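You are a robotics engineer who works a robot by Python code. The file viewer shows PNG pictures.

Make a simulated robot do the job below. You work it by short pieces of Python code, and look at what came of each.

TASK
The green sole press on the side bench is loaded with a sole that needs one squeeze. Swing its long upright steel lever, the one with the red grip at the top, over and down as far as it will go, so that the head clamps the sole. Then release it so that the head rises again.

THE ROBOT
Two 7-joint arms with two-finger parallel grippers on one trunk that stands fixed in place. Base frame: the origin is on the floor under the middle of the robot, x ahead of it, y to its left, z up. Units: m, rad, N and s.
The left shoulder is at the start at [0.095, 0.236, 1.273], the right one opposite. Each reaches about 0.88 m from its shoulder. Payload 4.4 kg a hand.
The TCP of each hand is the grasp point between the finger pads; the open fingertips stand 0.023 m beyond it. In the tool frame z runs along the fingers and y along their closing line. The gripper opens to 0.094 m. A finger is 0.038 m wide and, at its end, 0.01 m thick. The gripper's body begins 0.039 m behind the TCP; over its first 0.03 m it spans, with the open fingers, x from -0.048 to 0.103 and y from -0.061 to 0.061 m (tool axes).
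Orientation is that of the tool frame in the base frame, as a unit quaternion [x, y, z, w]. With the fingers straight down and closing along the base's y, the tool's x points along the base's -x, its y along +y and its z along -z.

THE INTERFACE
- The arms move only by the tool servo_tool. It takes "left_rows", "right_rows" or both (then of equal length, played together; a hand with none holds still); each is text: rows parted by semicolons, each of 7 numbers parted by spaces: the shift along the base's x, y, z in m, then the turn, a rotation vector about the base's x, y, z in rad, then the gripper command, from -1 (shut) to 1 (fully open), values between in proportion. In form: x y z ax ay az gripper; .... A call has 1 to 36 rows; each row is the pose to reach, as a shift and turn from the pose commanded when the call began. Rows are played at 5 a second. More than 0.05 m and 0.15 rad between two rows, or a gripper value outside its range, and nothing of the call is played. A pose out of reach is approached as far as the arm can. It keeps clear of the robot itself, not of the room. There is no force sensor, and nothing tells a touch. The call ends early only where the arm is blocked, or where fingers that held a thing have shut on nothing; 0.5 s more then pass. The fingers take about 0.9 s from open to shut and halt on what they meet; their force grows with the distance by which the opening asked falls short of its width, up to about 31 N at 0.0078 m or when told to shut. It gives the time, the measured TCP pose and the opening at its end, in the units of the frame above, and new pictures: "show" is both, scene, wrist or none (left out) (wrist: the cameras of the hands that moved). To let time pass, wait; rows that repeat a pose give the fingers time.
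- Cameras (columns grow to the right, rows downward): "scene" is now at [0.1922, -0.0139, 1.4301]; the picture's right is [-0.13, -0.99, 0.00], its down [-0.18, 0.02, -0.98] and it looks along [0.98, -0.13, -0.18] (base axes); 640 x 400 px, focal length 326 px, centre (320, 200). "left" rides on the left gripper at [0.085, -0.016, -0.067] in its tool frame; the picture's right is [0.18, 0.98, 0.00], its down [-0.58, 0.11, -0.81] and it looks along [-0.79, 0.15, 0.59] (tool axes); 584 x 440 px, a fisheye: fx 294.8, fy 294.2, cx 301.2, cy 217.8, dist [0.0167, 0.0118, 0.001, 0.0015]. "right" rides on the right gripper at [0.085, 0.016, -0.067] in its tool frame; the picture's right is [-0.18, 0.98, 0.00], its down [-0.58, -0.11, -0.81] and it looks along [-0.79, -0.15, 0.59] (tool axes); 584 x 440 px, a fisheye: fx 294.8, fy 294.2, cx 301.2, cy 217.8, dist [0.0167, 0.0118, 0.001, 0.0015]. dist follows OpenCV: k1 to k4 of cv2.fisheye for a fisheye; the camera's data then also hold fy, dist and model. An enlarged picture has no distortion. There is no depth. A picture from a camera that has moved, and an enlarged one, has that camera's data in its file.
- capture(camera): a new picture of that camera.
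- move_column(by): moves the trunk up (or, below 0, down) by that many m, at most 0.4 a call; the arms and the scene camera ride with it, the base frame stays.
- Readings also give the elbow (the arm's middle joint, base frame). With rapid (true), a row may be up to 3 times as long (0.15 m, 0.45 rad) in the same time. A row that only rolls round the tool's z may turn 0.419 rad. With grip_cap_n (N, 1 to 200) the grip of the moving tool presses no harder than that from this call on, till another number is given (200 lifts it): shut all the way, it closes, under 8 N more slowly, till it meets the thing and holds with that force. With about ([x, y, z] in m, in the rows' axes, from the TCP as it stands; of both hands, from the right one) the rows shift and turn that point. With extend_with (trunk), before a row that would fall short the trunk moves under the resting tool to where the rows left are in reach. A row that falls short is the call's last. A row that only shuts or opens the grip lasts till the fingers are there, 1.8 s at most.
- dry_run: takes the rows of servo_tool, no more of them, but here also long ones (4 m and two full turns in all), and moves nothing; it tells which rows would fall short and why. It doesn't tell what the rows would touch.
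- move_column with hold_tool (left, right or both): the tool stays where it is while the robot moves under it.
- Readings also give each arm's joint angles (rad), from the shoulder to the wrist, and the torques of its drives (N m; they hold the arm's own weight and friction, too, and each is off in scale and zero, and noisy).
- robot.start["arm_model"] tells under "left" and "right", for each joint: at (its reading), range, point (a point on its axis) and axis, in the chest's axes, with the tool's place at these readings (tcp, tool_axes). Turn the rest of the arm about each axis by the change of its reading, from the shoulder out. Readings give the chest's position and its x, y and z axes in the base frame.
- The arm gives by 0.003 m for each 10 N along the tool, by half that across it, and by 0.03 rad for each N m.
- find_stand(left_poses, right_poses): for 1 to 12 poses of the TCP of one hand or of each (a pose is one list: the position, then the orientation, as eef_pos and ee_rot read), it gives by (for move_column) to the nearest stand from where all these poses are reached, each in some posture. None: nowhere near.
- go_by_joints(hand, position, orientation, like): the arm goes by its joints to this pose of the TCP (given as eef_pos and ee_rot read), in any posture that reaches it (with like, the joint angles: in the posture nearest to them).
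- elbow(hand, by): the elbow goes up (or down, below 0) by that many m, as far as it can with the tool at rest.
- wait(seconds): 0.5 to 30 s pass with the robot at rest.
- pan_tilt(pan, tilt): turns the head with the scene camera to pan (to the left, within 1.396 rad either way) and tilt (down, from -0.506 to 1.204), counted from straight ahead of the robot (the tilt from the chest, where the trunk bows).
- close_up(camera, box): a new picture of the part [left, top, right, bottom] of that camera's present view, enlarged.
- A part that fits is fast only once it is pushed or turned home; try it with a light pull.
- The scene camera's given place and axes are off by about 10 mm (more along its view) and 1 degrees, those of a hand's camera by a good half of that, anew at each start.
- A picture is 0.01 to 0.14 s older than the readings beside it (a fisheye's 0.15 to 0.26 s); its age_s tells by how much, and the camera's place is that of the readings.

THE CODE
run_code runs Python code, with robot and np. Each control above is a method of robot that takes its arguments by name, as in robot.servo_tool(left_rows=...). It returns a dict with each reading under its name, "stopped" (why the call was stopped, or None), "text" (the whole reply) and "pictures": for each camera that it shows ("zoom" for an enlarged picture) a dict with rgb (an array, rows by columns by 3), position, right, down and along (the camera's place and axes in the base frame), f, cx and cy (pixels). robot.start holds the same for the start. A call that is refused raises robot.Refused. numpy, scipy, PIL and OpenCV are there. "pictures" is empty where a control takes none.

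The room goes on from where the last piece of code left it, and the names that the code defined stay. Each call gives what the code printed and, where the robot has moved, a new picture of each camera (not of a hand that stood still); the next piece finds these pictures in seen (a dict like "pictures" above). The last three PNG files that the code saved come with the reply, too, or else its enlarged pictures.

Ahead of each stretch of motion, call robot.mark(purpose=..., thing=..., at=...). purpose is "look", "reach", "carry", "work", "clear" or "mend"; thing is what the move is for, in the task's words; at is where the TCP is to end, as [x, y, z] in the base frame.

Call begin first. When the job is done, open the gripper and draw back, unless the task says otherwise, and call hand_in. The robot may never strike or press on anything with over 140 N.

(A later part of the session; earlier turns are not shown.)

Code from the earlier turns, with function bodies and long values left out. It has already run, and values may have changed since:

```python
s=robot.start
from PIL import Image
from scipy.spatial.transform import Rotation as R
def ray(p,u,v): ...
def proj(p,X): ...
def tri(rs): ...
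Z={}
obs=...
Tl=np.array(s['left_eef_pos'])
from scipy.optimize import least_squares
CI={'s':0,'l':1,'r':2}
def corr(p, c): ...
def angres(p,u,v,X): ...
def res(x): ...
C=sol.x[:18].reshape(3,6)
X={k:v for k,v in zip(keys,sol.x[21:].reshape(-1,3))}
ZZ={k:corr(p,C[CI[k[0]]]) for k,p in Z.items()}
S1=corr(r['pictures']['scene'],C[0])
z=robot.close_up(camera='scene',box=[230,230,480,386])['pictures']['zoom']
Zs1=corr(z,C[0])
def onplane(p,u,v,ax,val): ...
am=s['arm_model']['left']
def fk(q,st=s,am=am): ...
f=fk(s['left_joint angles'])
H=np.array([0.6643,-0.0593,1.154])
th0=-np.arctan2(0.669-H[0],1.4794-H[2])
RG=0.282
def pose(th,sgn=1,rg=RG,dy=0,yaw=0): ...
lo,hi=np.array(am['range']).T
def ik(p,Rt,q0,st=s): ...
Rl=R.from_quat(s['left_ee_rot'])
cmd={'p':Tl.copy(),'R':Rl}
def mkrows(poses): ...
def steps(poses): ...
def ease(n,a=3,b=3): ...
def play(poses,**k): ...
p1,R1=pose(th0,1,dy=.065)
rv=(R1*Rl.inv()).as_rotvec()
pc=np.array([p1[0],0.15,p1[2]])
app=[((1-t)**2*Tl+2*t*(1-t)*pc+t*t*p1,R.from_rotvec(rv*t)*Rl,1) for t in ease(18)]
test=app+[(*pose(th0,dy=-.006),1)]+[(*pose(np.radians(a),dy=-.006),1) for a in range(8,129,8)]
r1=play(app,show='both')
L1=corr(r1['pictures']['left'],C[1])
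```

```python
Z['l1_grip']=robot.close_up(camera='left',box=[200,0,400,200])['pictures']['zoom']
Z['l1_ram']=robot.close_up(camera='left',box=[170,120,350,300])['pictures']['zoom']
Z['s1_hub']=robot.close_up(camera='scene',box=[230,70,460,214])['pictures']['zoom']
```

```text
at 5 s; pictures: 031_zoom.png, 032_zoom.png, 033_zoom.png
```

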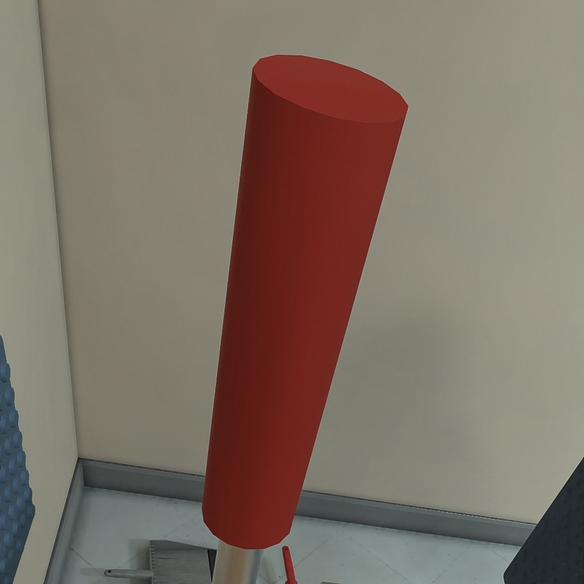

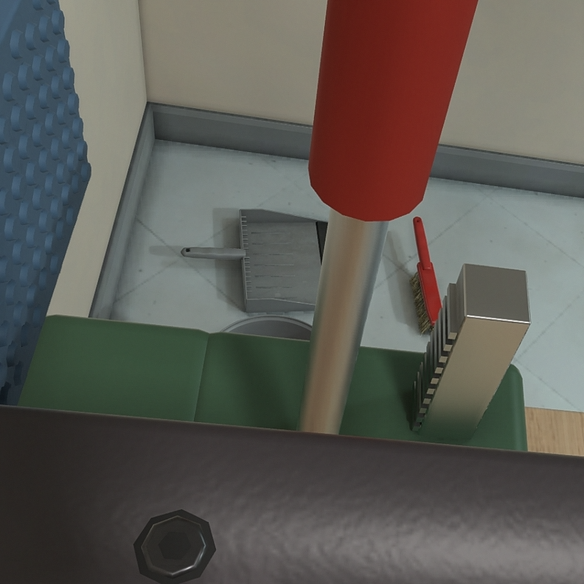

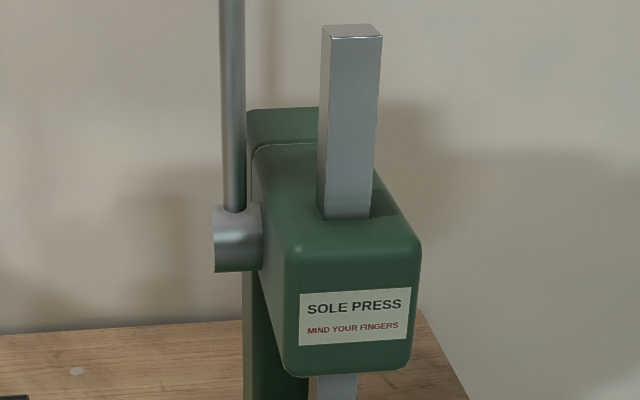

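```python
Z['s1_pl']=z
add={'grip_top':[('l1_grip',330,86)],'grip_bot':[('l1_ram',369,174)],
'ram_FL':[('l1_ram',529,322),('s1_hub',331,38)],'ram_FR':[('l1_ram',526,270),('s1_hub',382,36)],
'ram_BL':[('l1_ram',465,316),('s1_hub',322,26)],'ram_BR':[('l1_ram',464,264),('s1_hub',371,24)],
'label_TL':[('s1_hub',300,294)],'label_TR':[('s1_hub',411,287)],'label_BL':[('s1_hub',299,346)],'label_BR':[('s1_hub',406,338)],
'rod_base':[('s1_hub',235,208)],'dot':[('s1_hub',77,371)],'bench_BR':[('s1_hub',420,309)],
'hole1':[('s1_pl',446,331)],'hole2':[('s1_pl',257,353)],'pl_FL':[('s1_pl',87,127)],'pl_FR':[('s1_pl',540,85)]}
for k,v in add.items(): obs[k]=obs[k]+v
obs['hub_end']=[('l_f1',145,237),('s_hub',222,198),('r_hub',341,433),('s1_hub',213,240)]
keys=list(obs)
x0=np.concatenate([C.ravel(),[.019,.047,.023]]+[tri([ray(corr(Z[c],C[CI[c[0]]]),u,v) for c,u,v in obs[k]])[0] for k in keys])
sol=least_squares(res,x0,loss='soft_l1')
C=sol.x[:18].reshape(3,6); print(C,sol.x[18:21],sol.cost)
cov=np.linalg.inv(sol.jac.T@sol.jac); sd=np.sqrt(np.diag(cov))
X={k:v for k,v in zip(keys,sol.x[21:].reshape(-1,3))}
ZZ={k:corr(p,C[CI[k[0]]]) for k,p in Z.items()}
for k,e in zip(keys,sd[21:].reshape(-1,3)): print(k,X[k],e,tri([ray(ZZ[c],u,v) for c,u,v in obs[k]])[1])
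```

```text
[[-0.0003  0.0058  0.0045 -0.0155 -0.0106 -0.0019]
 [ 0.0007  0.0034  0.0018 -0.0162 -0.0012 -0.0022]
 [-0.0077  0.005   0.0048 -0.0109 -0.0096 -0.0157]] [0.0187 0.048  0.0204] 45.47909412337903
grip_top [ 0.6716 -0.0609  1.482 ] [0.0004 0.0009 0.0006] [0.0005, 0.0006, 0.001]
grip_bot [ 0.6712 -0.061   1.3821] [0.0004 0.0009 0.0007] [0.0003, 0.0004, 0.0002]
label_TL [ 0.5752 -0.0829  1.1665] [0.0012 0.0009 0.0012] [0.0003, 0.0003, 0.0002, 0.0002]
label_TR [ 0.5754 -0.1391  1.1658] [0.0013 0.001  0.0013] [0.0005, 0.0004, 0.0017, 0.0008]
label_BL [ 0.5747 -0.0829  1.1371] [0.0013 0.0009 0.0014] [0.0, 0.0007, 0.0003, 0.0007]
label_BR [ 0.5749 -0.1393  1.1367] [0.0013 0.001  0.0013] [0.0001, 0.0001, 0.0001, 0.0001]
ram_FL [ 0.6031 -0.0993  1.282 ] [0.0005 0.0008 0.0008] [0.0008, 0.0004, 0.0003, 0.0008, 0.0005]
ram_FR [ 0.6028 -0.1227  1.2822] [0.0006 0.0008 0.0008] [0.0002, 0.0001, 0.0002, 0.0005, 0.0006]
ram_BL [ 0.6258 -0.0992  1.2819] [0.0005 0.0008 0.0008] [0.0002, 0.0001, 0.0002, 0.0003, 0.0003]
ram_BR [ 0.6258 -0.1226  1.282 ] [0.0005 0.0008 0.0008] [0.0009, 0.0006, 0.0002, 0.0002, 0.0002]
rod_base [ 0.6719 -0.0611  1.1718] [0.0015 0.001  0.0014] [0.0007, 0.0005, 0.0006, 0.0001]
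pl_FL [0.555  0.0332 1.0006] [0.0024 0.0011 0.0033] [0.0014, 0.0029, 0.0016]
pl_FR [ 0.5534 -0.2539  1.0032] [0.0016 0.0017 0.0023] [0.0022, 0.0009, 0.0009, 0.0012]
pl_BL [0.6755 0.0343 1.0062] [0.0022 0.0011 0.0031] [0.0006, 0.0015, 0.0031, 0.0028]
bolt_L [0.7672 0.0186 0.9087] [0.0032 0.0015 0.0045] [0.0, 0.0]
base_FL [0.531  0.0489 0.8835] [0.0026 0.0013 0.0045] [0.0019, 0.0019]
base_FR [ 0.5312 -0.2684  0.896 ] [0.0024 0.0023 0.0045] [0.0017, 0.0017]
hole1 [ 0.4709 -0.1817  0.8807] [0.0019 0.0016 0.0033] [0.0003, 0.0003, 0.0004]
hole2 [ 0.4715 -0.0613  0.8807] [0.0019 0.0012 0.0034] [0.0004, 0.0003, 0.0004]
pl_BR [ 0.6746 -0.2554  1.0051] [0.0036 0.0021 0.0041] [0.0001, 0.0001]
dot [0.9583 0.072  0.8813] [0.0048 0.0017 0.0048] [0.0001, 0.0005, 0.0006, 0.0006]
ink_BR [0.9107 0.1152 0.888 ] [0.0047 0.0017 0.005 ] [0.0008, 0.0009, 0.0001]
ink_BL [0.9113 0.2245 0.8872] [0.0062 0.0021 0.0063] [0.0006, 0.0006]
cab_FB [0.8978 0.3733 1.1208] [0.0066 0.0033 0.0043] [0.0001, 0.0001]
cab_BB [1.0469 0.3685 1.1294] [0.0102 0.004  0.0053] [0.0003, 0.0003]
stamp [0.8832 0.3117 0.9377] [0.006  0.0027 0.0058] [0.0006, 0.0006]
mallet [0.8858 0.5046 0.889 ] [0.0065 0.0051 0.0069] [0.0006, 0.0009, 0.0013]
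bench_BR [ 1.0439 -0.3046  0.8762] [0.0083 0.0035 0.0069] [0.0004, 0.0005, 0.0003]
hub_end [ 0.6728 -0.0473  1.1519] [0.0017 0.0011 0.0016] [0.0008, 0.0013, 0.0019, 0.0009]
at 5 s; pictures: none, as the robot has not moved
```

```python
H=np.array([0.6715,-0.061,1.152]); RG=0.285; DY=-0.006
pg,Rg=pose(0,rg=RG,dy=DY)
robot.mark(purpose='reach',thing='the red grip of the lever',at=[float(v) for v in pg])
pa,Ra=cmd['p'].copy(),cmd['R']; rv=(Rg*Ra.inv()).as_rotvec()
ps=[(pa+(pg-pa)*t,R.from_rotvec(rv*t)*Ra,1) for t in ease(5,2,2)]+[(pg,Rg,-1)]
print(steps(ps))
r2=play(ps,show='both')
```

```text
(np.float64(0.02425817065755991), 0.004814252406664198)
stopped: None
t: 8.1
left_eef_pos: [0.6708, -0.0664, 1.4373]
left_ee_rot: [0.501, -0.499, 0.5, 0.5]
left_gripper_width: 0.0256
left_joint angles: [1.712, 0.731, -1.082, 1.276, -0.255, 0.684, -1.126]
left_joint torques: [28.57, 8.45, 8.47, 0.12, 0.63, -0.26, 0.12]
left_elbow: [0.4509, 0.3466, 1.3405]
left joints allow a turn about the tool's z of: [2.269, -4.887]
trunk travel left (down, up): [-0.258, 0.13]
chest position: [0.0523, 0.0002, 1.2495]
chest axes: [[0.9964, 0.0, -0.0848], [0.0, 1.0, 0.0], [0.0848, 0.0, 0.9964]]
head pan, tilt: [-0.129, 0.56]
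at 8 s; pictures: scene, left
```

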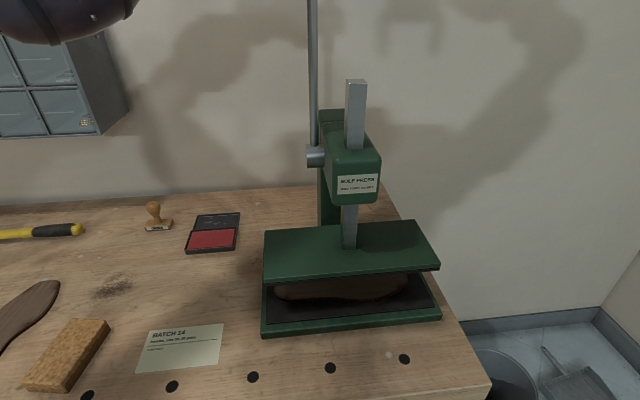

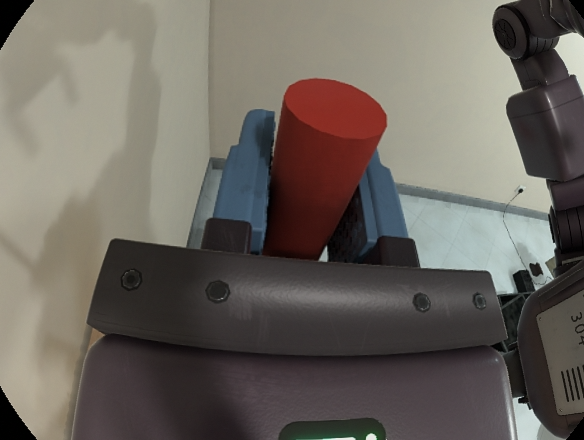

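```python
def arc(a0,a1,n,a=2,b=2,g=-1):
    return [(*pose(np.radians(a0+(a1-a0)*t),rg=RG,dy=DY),g) for t in ease(n,a,b)]
def report(r):
    p=np.array(r['left_eef_pos']);d=p-H
    Q=R.from_quat(r['left_ee_rot'])
    print('angle',np.degrees(np.arctan2(-d[0],d[2])),'radius',np.hypot(d[0],d[2]),'err tool',cmd['R'].inv().apply(p-cmd['p']),'rot err tool',(cmd['R'].inv()*Q).as_rotvec())
robot.mark(purpose='work',thing='the lever of the sole press',at=[float(v) for v in pose(np.radians(100),rg=RG,dy=DY)[0]])
ps=arc(0,60,12); print(steps(ps))
r3=play(ps,show='both'); report(r3)
z3a=robot.close_up(camera='scene',box=[230,70,460,214])['pictures']['zoom']
z3b=robot.close_up(camera='scene',box=[230,230,480,386])['pictures']['zoom']
```

```text
(np.float64(0.029831495058478076), 0.10471975511965999)
stopped: None
t: 11.0
left_eef_pos: [0.4235, -0.0674, 1.2946]
left_ee_rot: [0.184, -0.68, 0.686, 0.183]
left_gripper_width: 0.0256
left_joint angles: [1.574, 0.991, -1.269, 2.281, -0.873, -0.093, -1.637]
left_joint torques: [20.24, 5.47, 7.48, -0.06, -0.35, -0.09, -0.01]
left_elbow: [0.4083, 0.4405, 1.3159]
left joints allow a turn about the tool's z of: [1.92, -6.283]
trunk travel left (down, up): [-0.258, 0.13]
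chest position: [0.0524, 0.0007, 1.2494]
chest axes: [[0.9964, 0.0, -0.0848], [0.0, 1.0, -0.0004], [0.0848, 0.0004, 0.9964]]
head pan, tilt: [-0.129, 0.56]
angle 60.10109816138544 radius 0.28607474547747136 err tool [0.0011 0.0005 0.0004] rot err tool [ 0.0086  0.0008 -0.0013]
at 11 s; pictures: scene, left, 037_zoom.png, 038_zoom.png
```

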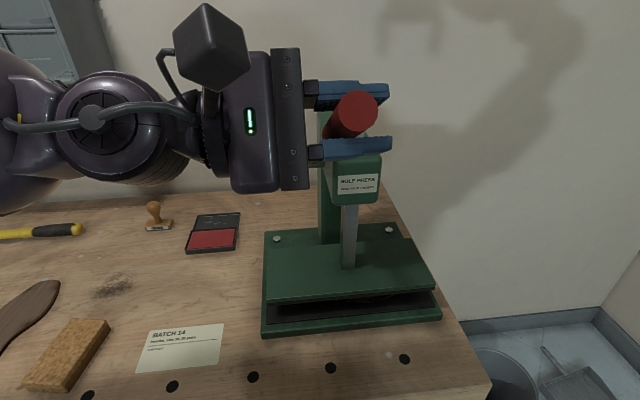

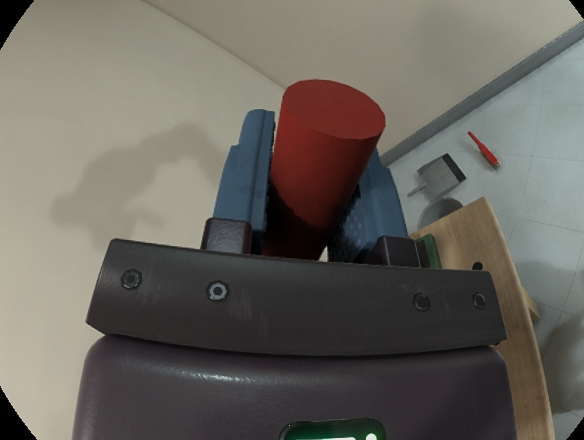

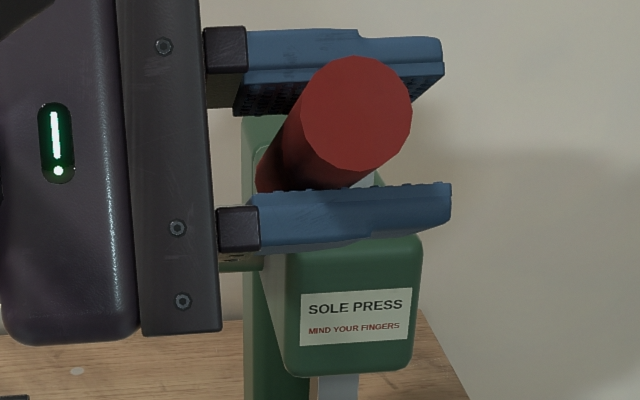

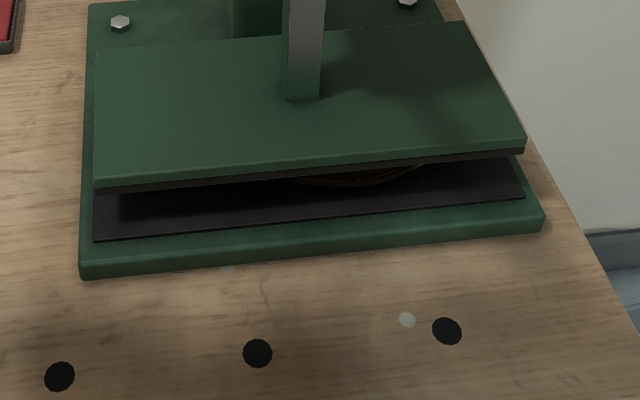

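```python
A=corr(z,C[0]);B=corr(z3b,C[0])
xx=.554
for n,p,u,v in [('0 top L',A,87,127),('0 top R',A,540,85),('0 padbot L',A,88,145),('0 padbot R',A,537,104),('60 top L',B,94,179),('60 top R',B,526,136),('60 padbot L',B,95,195),('60 padbot R',B,523,154),('low L',B,93,240),('low R',B,525,196)]:
    print(n,onplane(p,u,v,0,xx), onplane(p,u,v,0,xx-.005), onplane(p,u,v,0,xx-.01))
print('base bottom',onplane(B,81,280,2,.881),onplane(B,541,232,2,.881))
print('base top',onplane(B,79,266,0,.533),onplane(B,544,217,0,.533))
print('lowpad', tri([ray(B,93,240),ray(ZZ['r_hub'],402,116),ray(ZZ['l_all'],519,336)]),tri([ray(B,525,196),ray(ZZ['r_hub'],67,182),ray(ZZ['l_all'],298,286)]))
for zz in (.905,.915,.925): print('sole',onplane(A,111,155,2,zz),onplane(A,455,128,2,zz),onplane(A,345,181,2,zz))
for a in (100,110,120,125,130):
    p,Q=pose(np.radians(a),rg=RG,dy=DY)
    print(a,p,[p+Q.apply(v) for v in ([-.048,.061,-.05],[.103,.061,-.05],[.13,.02,-.08])])
```

```text
0 top L [0.554  0.0325 1.0026] [0.549  0.0319 1.0077] [0.544  0.0313 1.0129]
0 top R [ 0.554  -0.255   1.0033] [ 0.549  -0.2517  1.0085] [ 0.544  -0.2484  1.0136]
0 padbot L [0.554  0.0334 0.9869] [0.549  0.0328 0.9923] [0.544  0.0321 0.9977]
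0 padbot R [ 0.554  -0.2564  0.9862] [ 0.549  -0.2531  0.9916] [ 0.544  -0.2498  0.997 ]
60 top L [0.554  0.033  0.9556] [0.549  0.0323 0.9615] [0.544  0.0317 0.9673]
60 top R [ 0.554  -0.2544  0.9569] [ 0.549  -0.2511  0.9627] [ 0.544  -0.2478  0.9685]
60 padbot L [0.554  0.0337 0.9403] [0.549  0.0331 0.9464] [0.544  0.0325 0.9524]
60 padbot R [ 0.554  -0.2558  0.9391] [ 0.549  -0.2524  0.9452] [ 0.544  -0.2491  0.9512]
low L [0.554  0.0392 0.8951] [0.549  0.0385 0.9018] [0.544  0.0378 0.9084]
low R [ 0.554  -0.266   0.8942] [ 0.549  -0.2626  0.9009] [ 0.544  -0.2591  0.9075]
base bottom [0.5344 0.0481 0.881 ] [ 0.533  -0.2713  0.881 ]
base top [0.533  0.0476 0.8981] [ 0.533  -0.27    0.8975]
lowpad (array([0.5471, 0.0411, 0.8997]), [0.0037, 0.0014, 0.005]) (array([ 0.5477, -0.2615,  0.9023]), [0.0003, 0.0001, 0.0004])
sole [0.6182 0.026  0.905 ] [ 0.6128 -0.2339  0.905 ] [ 0.5738 -0.1392  0.905 ]
sole [0.6091 0.0252 0.915 ] [ 0.6039 -0.2293  0.915 ] [ 0.5657 -0.1366  0.915 ]
sole [0.6001 0.0244 0.925 ] [ 0.5949 -0.2247  0.925 ] [ 0.5576 -0.134   0.925 ]
100 [ 0.3908 -0.067   1.1025] [array([ 0.4487, -0.017 ,  1.0508]), array([ 0.3   , -0.017 ,  1.0246]), array([0.2663, 0.013 , 1.0602])]
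110 [ 0.4037 -0.067   1.0545] [array([ 0.4697, -0.017 ,  1.0136]), array([ 0.3278, -0.017 ,  0.962 ]), array([0.2884, 0.013 , 0.9913])]
120 [ 0.4247 -0.067   1.0095] [array([ 0.4968, -0.017 ,  0.9807]), array([ 0.366 , -0.017 ,  0.9052]), array([0.3221, 0.013 , 0.9272])]
125 [ 0.438  -0.067   0.9885] [array([ 0.5123, -0.017 ,  0.9661]), array([ 0.3887, -0.017 ,  0.8795]), array([0.343 , 0.013 , 0.8976])]
130 [ 0.4532 -0.067   0.9688] [array([ 0.5292, -0.017 ,  0.9529]), array([ 0.4135, -0.017 ,  0.8559]), array([0.3664, 0.013 , 0.8699])]
at 11 s; pictures: none, as the robot has not moved
```

```python
zz=robot.close_up(camera='scene',box=[320,275,426,341])['pictures']['zoom']
def bright(im,g=.5): return (255*(im/255.)**g).astype(np.uint8)
Image.fromarray(bright(zz['rgb'])).resize((1280,800),Image.BICUBIC).save('a.png')
Image.fromarray(bright(z['rgb'])[80:280,60:560]).resize((1500,600),Image.BICUBIC).save('b.png')
```

```text
at 11 s; pictures: a.png, b.png
```

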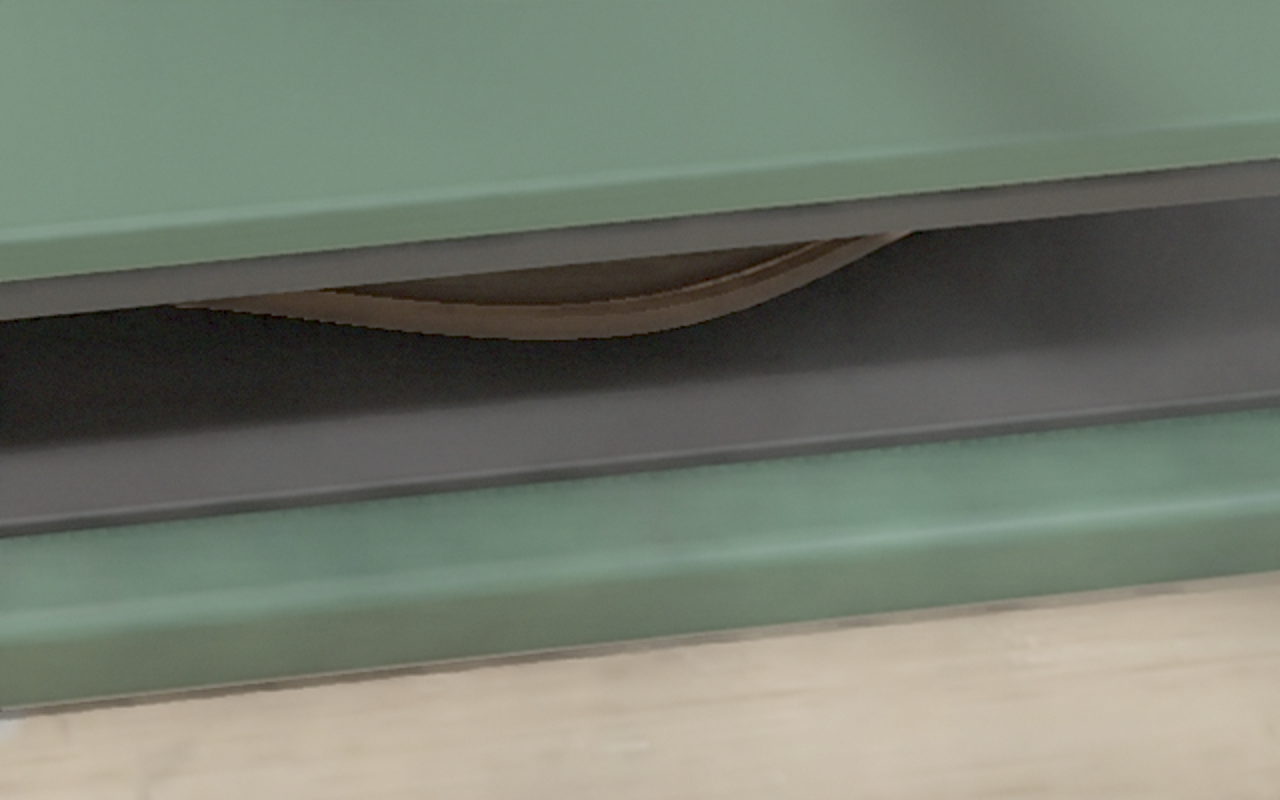

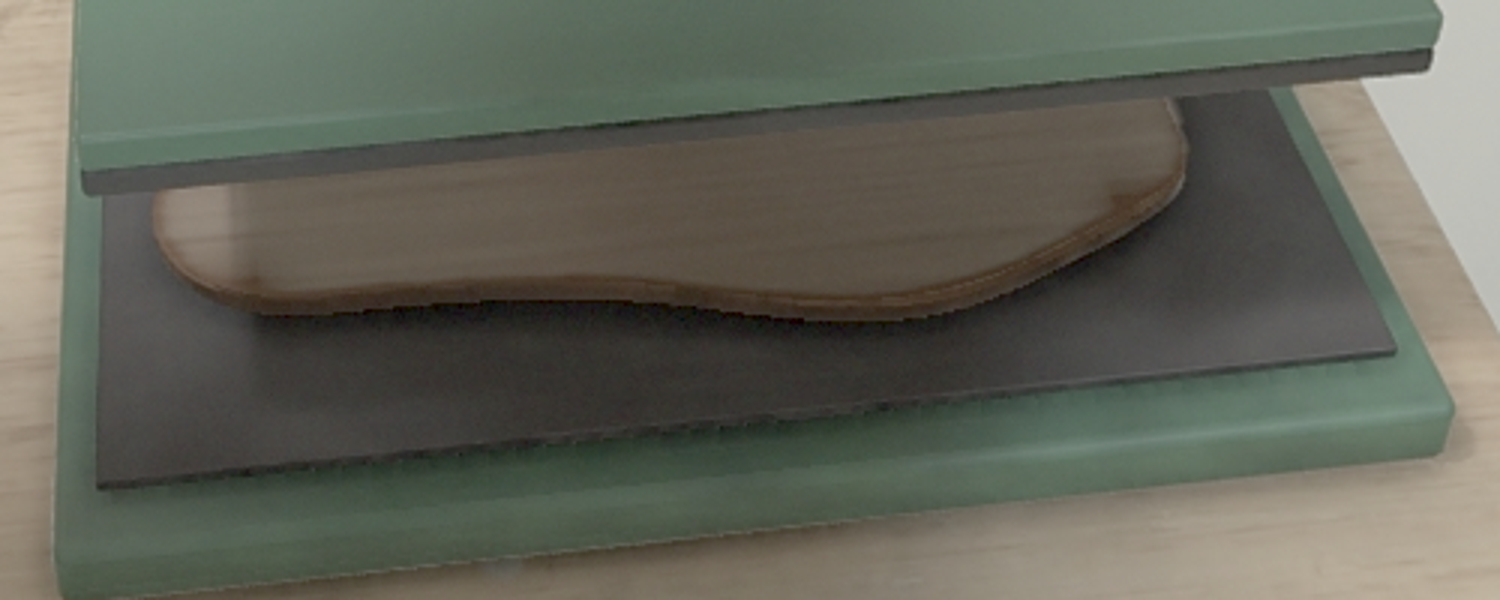

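```python
ps=arc(60,95,9,2,4); print(steps(ps))
r4=play(ps,show='both'); report(r4)
z4=robot.close_up(camera='scene',box=[230,230,480,386])['pictures']['zoom']
```

```text
(np.float64(0.02900356856163451), 0.10181087303300262)
stopped: None
t: 13.2
left_eef_pos: [0.3841, -0.0663, 1.1361]
left_ee_rot: [-0.02, -0.703, 0.71, -0.021]
left_gripper_width: 0.0256
left_joint angles: [1.412, 0.874, -1.6, 2.309, -1.267, -0.346, -2.215]
left_joint torques: [12.35, 6.38, -3.39, -3.36, -0.28, 2.87, -1.05]
left_elbow: [0.4215, 0.4255, 1.2376]
left joints allow a turn about the tool's z of: [0.873, -6.283]
trunk travel left (down, up): [-0.258, 0.13]
chest position: [0.0503, 0.0008, 1.2497]
chest axes: [[0.9965, -0.0001, -0.0833], [0.0, 1.0, -0.0007], [0.0833, 0.0007, 0.9965]]
head pan, tilt: [-0.129, 0.56]
angle 93.16658024335574 radius 0.28783948651983104 err tool [ 0.0027 -0.0092 -0.0007] rot err tool [ 0.0098 -0.0018 -0.0292]
at 13 s; pictures: scene, left, 042_zoom.png
```

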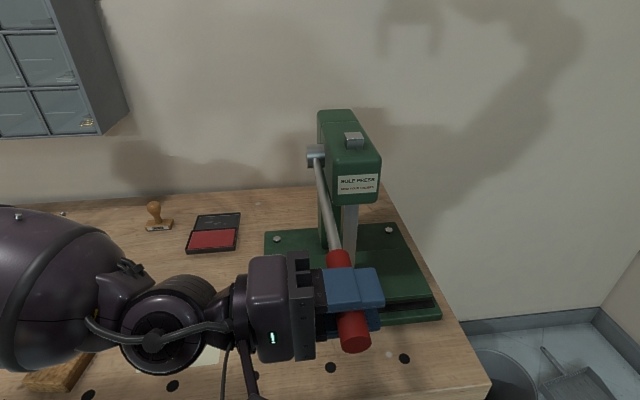

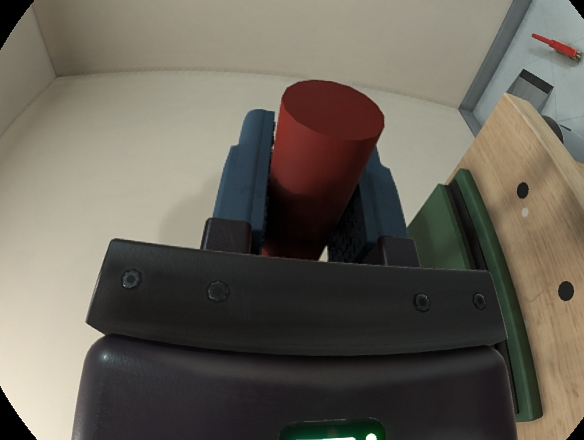

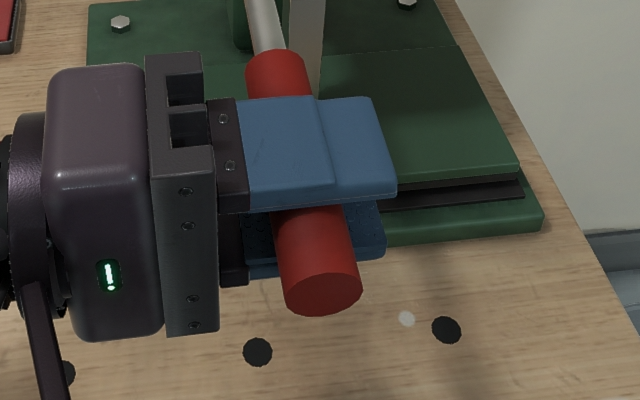

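```python
# gravity model from free readings: point masses at elbow, wrist, hand
def grav_cols(r):
    t,Q,pts,axs=fk(r['left_joint angles'],r)
    ms=[((pts[2]+pts[3])/2,3),((pts[3]+pts[5])/2,5),(pts[5],5),((pts[6]+t)/2,7)]
    return np.array([[axs[j]@np.cross(c-pts[j],[0,0,9.81]) if j<n else 0 for j in range(7)] for c,n in ms]).T
from scipy.optimize import nnls
m,_=nnls(np.vstack([grav_cols(x) for x in (s,r1)]),np.concatenate([x['left_joint torques'] for x in (s,r1)]));print(m,_)
def force(r):
    t,Q,pts,axs=fk(r['left_joint angles'],r)
    J=np.array([np.concatenate([np.cross(axs[j],t-pts[j]),axs[j]]) for j in range(7)])
    tau=np.array(r['left_joint torques'])-grav_cols(r)@m
    w=np.array([1,1,1,1,3,3,3])
    F=np.linalg.lstsq(np.vstack([J*w[:,None],np.hstack([np.zeros((3,3)),np.eye(3)])]),np.concatenate([tau*w,np.zeros(3)]),rcond=None)[0]
    return Q.inv().apply(F[:3]),Q.inv().apply(F[3:])
for x in (r1,r2,r3,r4): print(force(x))
B4=corr(z4,C[0]); print(onplane(B4,519,165,0,.554),onplane(B4,517,180,0,.554))
z4s=robot.close_up(camera='scene',box=[360,270,466,336])['pictures']['zoom']
z4l=robot.close_up(camera='left',box=[400,150,560,310])['pictures']['zoom']
z4h=robot.close_up(camera='scene',box=[290,120,396,186])['pictures']['zoom']
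```

```text
[5.9726 0.9379 1.0558 0.6979] 2.3175619803849323
(array([ 0.5705, -0.8259, -0.2755]), array([ 0.2385,  0.0021, -0.082 ]))
(array([-0.2273,  2.6793, -0.9367]), array([ 0.3808, -0.1283, -0.1218]))
(array([-0.5723,  3.4401,  0.5777]), array([0.0459, 0.2056, 0.2114]))
(array([-0.7126, 31.0974,  2.521 ]), array([0.619 , 0.0788, 1.0667]))
[ 0.554  -0.2556  0.9275] [ 0.554  -0.2572  0.9119]
at 13 s; pictures: 044_zoom.png, 045_zoom.png, 046_zoom.png
```

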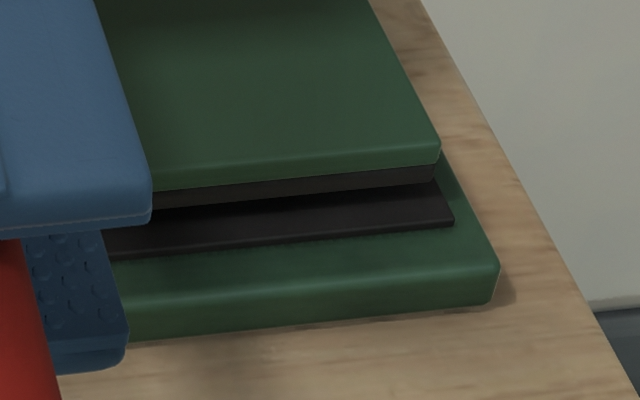

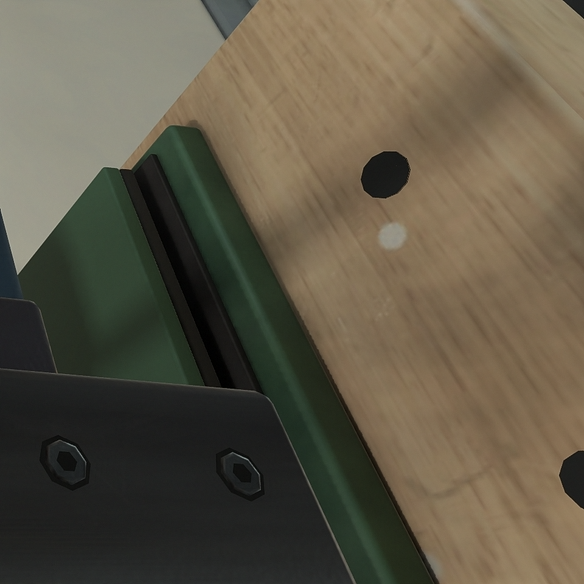

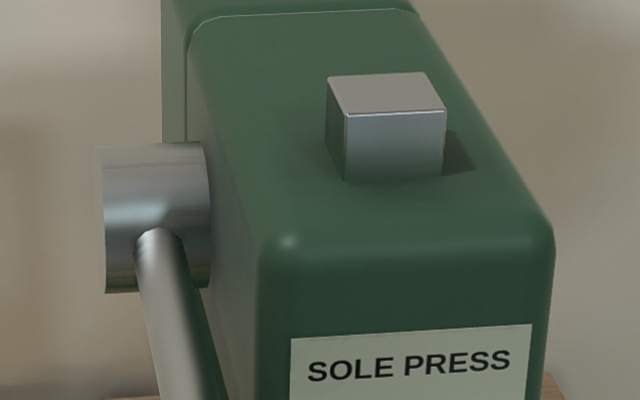

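```python
robot.mark(purpose='work',thing='the lever of the sole press',at=[float(v) for v in pose(np.radians(96.5),rg=RG,dy=DY)[0]])
ps=arc(95,96.5,3,1,1)
r5=play(ps,show='both'); report(r5); print(force(r5))
z5s=robot.close_up(camera='scene',box=[360,270,466,336])['pictures']['zoom']
z5l=robot.close_up(camera='left',box=[400,150,560,310])['pictures']['zoom']
z5h=robot.close_up(camera='scene',box=[290,120,396,186])['pictures']['zoom']
```

```text
stopped: None
t: 14.2
left_eef_pos: [0.3845, -0.0664, 1.1356]
left_ee_rot: [-0.033, -0.701, 0.712, -0.031]
left_gripper_width: 0.0267
left_joint angles: [1.405, 0.874, -1.595, 2.302, -1.3, -0.34, -2.218]
left_joint torques: [4.8, 6.21, -12.45, -6.28, 0.04, 6.07, -1.2]
left_elbow: [0.4205, 0.4219, 1.2354]
left joints allow a turn about the tool's z of: [0.873, -6.283]
trunk travel left (down, up): [-0.258, 0.13]
chest position: [0.0496, 0.0023, 1.2494]
chest axes: [[0.9966, -0.0001, -0.0827], [0.0, 1.0, -0.0008], [0.0827, 0.0008, 0.9966]]
head pan, tilt: [-0.129, 0.56]
angle 93.27048792318355 radius 0.28746818954451286 err tool [ 0.002  -0.0162 -0.0006] rot err tool [ 0.0157  0.0019 -0.0229]
(array([ 2.7774, 54.0955,  1.252 ]), array([0.8195, 0.134 , 1.2336]))
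at 14 s; pictures: scene, 048_zoom.png, 049_zoom.png, 050_zoom.png
```

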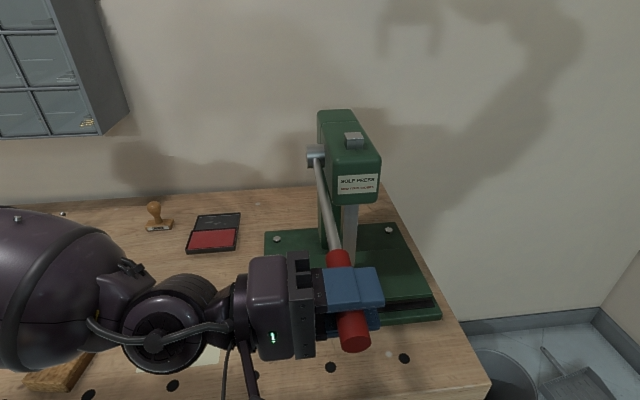

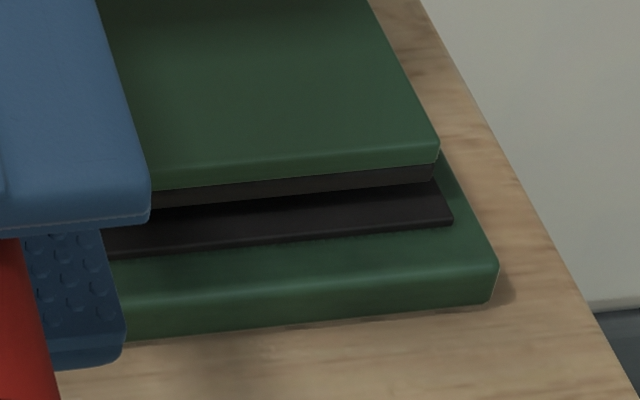

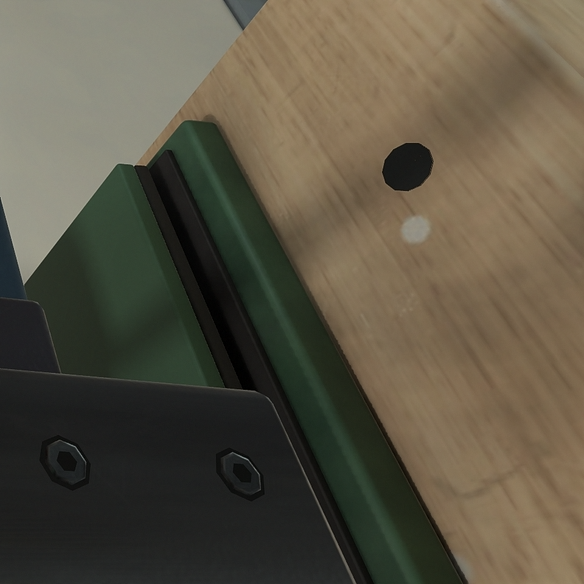

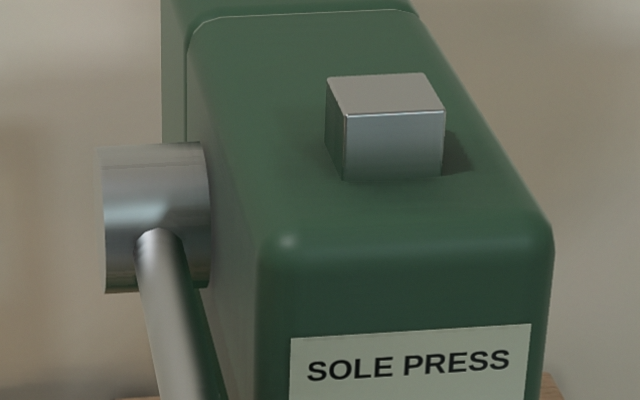

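```python
robot.mark(purpose='work',thing='the lever of the sole press',at=[float(v) for v in pose(np.radians(0.3),rg=RG,dy=DY)[0]])
ps=arc(96.5,0.3,16,2,3); print(steps(ps))
r6=play(ps,show='both'); report(r6); print(force(r6))
```

```text
(np.float64(0.03542285735048973), 0.1243708696606332)
stopped: None
t: 17.8
left_eef_pos: [0.6702, -0.0667, 1.4378]
left_ee_rot: [-0.499, 0.504, -0.498, -0.499]
left_gripper_width: 0.0259
left_joint angles: [1.709, 0.726, -1.07, 1.269, -0.272, 0.698, -1.119]
left_joint torques: [27.47, 6.75, 7.83, 0.4, 0.21, -0.47, -0.05]
left_elbow: [0.4483, 0.3413, 1.3396]
left joints allow a turn about the tool's z of: [2.269, -4.887]
trunk travel left (down, up): [-0.258, 0.13]
chest position: [0.0511, -0.001, 1.2505]
chest axes: [[0.9965, -0.0001, -0.0834], [0.0, 1.0, -0.0002], [0.0834, 0.0002, 0.9965]]
head pan, tilt: [-0.129, 0.56]
angle 0.26061581412328155 radius 0.28580295659772315 err tool [ 0.0008 -0.0002 -0.0003] rot err tool [-0.006  -0.006  -0.0012]
(array([-2.1655,  1.1053,  2.1722]), array([ 0.4388, -0.0131,  0.0694]))
at 18 s; pictures: scene, left
```

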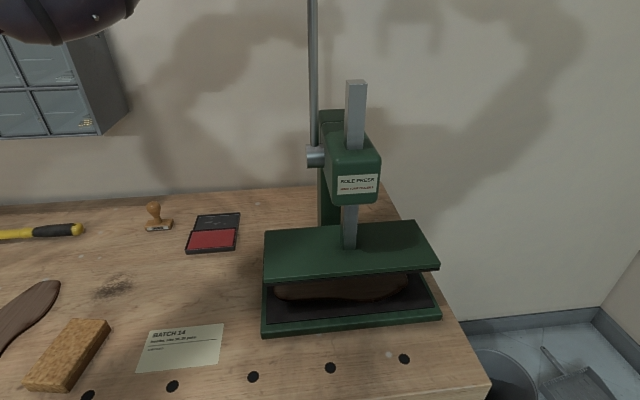

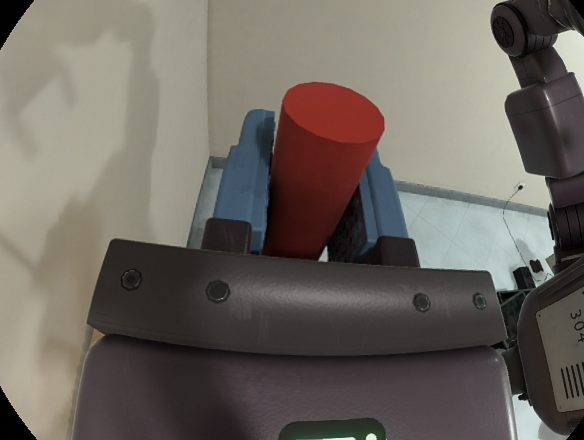

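```python
pa,Ra=cmd['p'].copy(),cmd['R']
pe=pa+[-.09,.17,0]; pc=pa+[0,.12,0]
ps=[(pa,Ra,1)]+[((1-t)**2*pa+2*t*(1-t)*pc+t*t*pe,Ra,1) for t in ease(8,2,2)]
d=robot.dry_run(left_rows=mkrows(ps))['text']; print(steps(ps),d)
if 'every row is in reach' in d:
    robot.mark(purpose='clear',thing='the lever of the sole press',at=[float(v) for v in pe])
    r7=play(ps,show='both')
    z7=robot.close_up(camera='scene',box=[230,230,480,386])['pictures']['zoom']
    z7h=robot.close_up(camera='scene',box=[230,70,460,214])['pictures']['zoom']
```

```text
(np.float64(0.03498015310302561), 0.0) every row is in reach
stopped: None
t: 21.0
left_eef_pos: [0.5794, 0.1023, 1.4353]
left_ee_rot: [0.5, -0.501, 0.501, 0.499]
left_gripper_width: 0.0937
left_joint angles: [1.494, 1.201, -0.918, 1.735, -0.18, 0.717, -1.094]
left_joint torques: [22.87, 8.32, 8.83, -2.95, 0.63, -0.6, 0.08]
left_elbow: [0.3527, 0.5051, 1.3261]
left joints allow a turn about the tool's z of: [2.618, -4.887]
trunk travel left (down, up): [-0.258, 0.13]
chest position: [0.0516, -0.0013, 1.2504]
chest axes: [[0.9965, 0.0001, -0.0839], [-0.0001, 1.0, 0.0001], [0.0839, -0.0001, 0.9965]]
head pan, tilt: [-0.129, 0.56]
at 21 s; pictures: scene, left, 056_zoom.png, 057_zoom.png
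```

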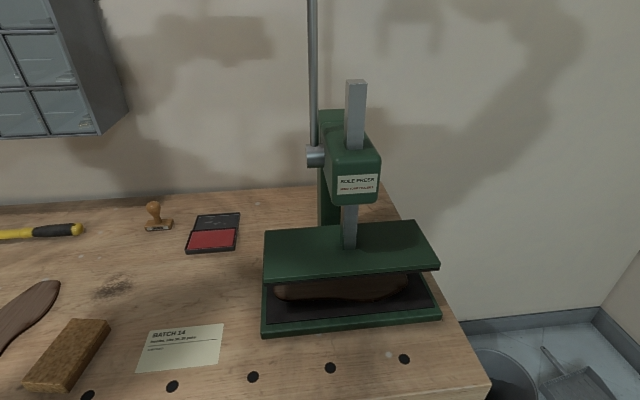

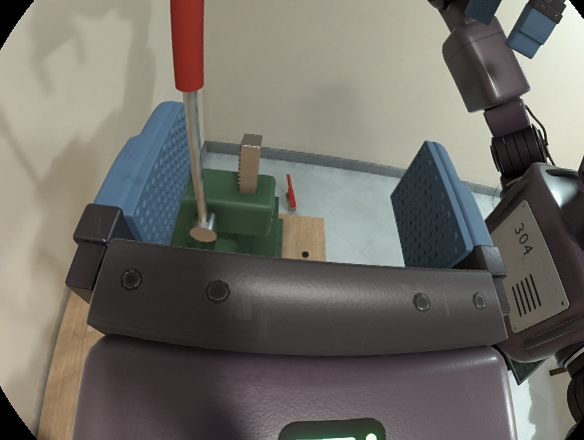

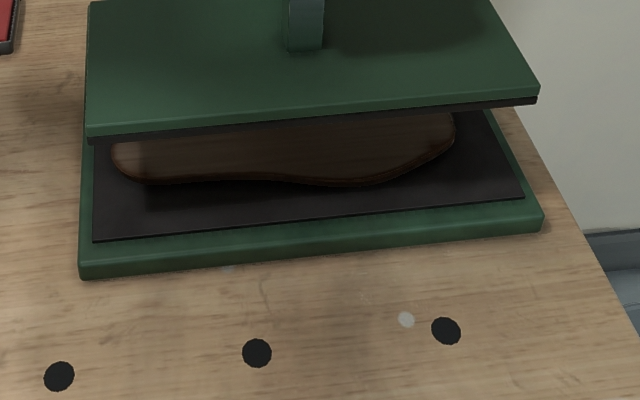

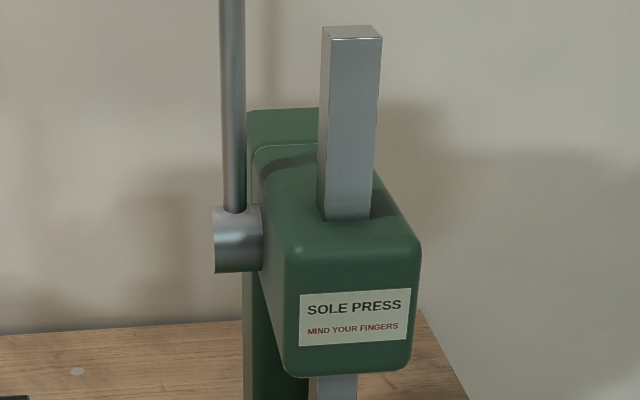

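Request:
hand_in()

```text
Handed in.
```

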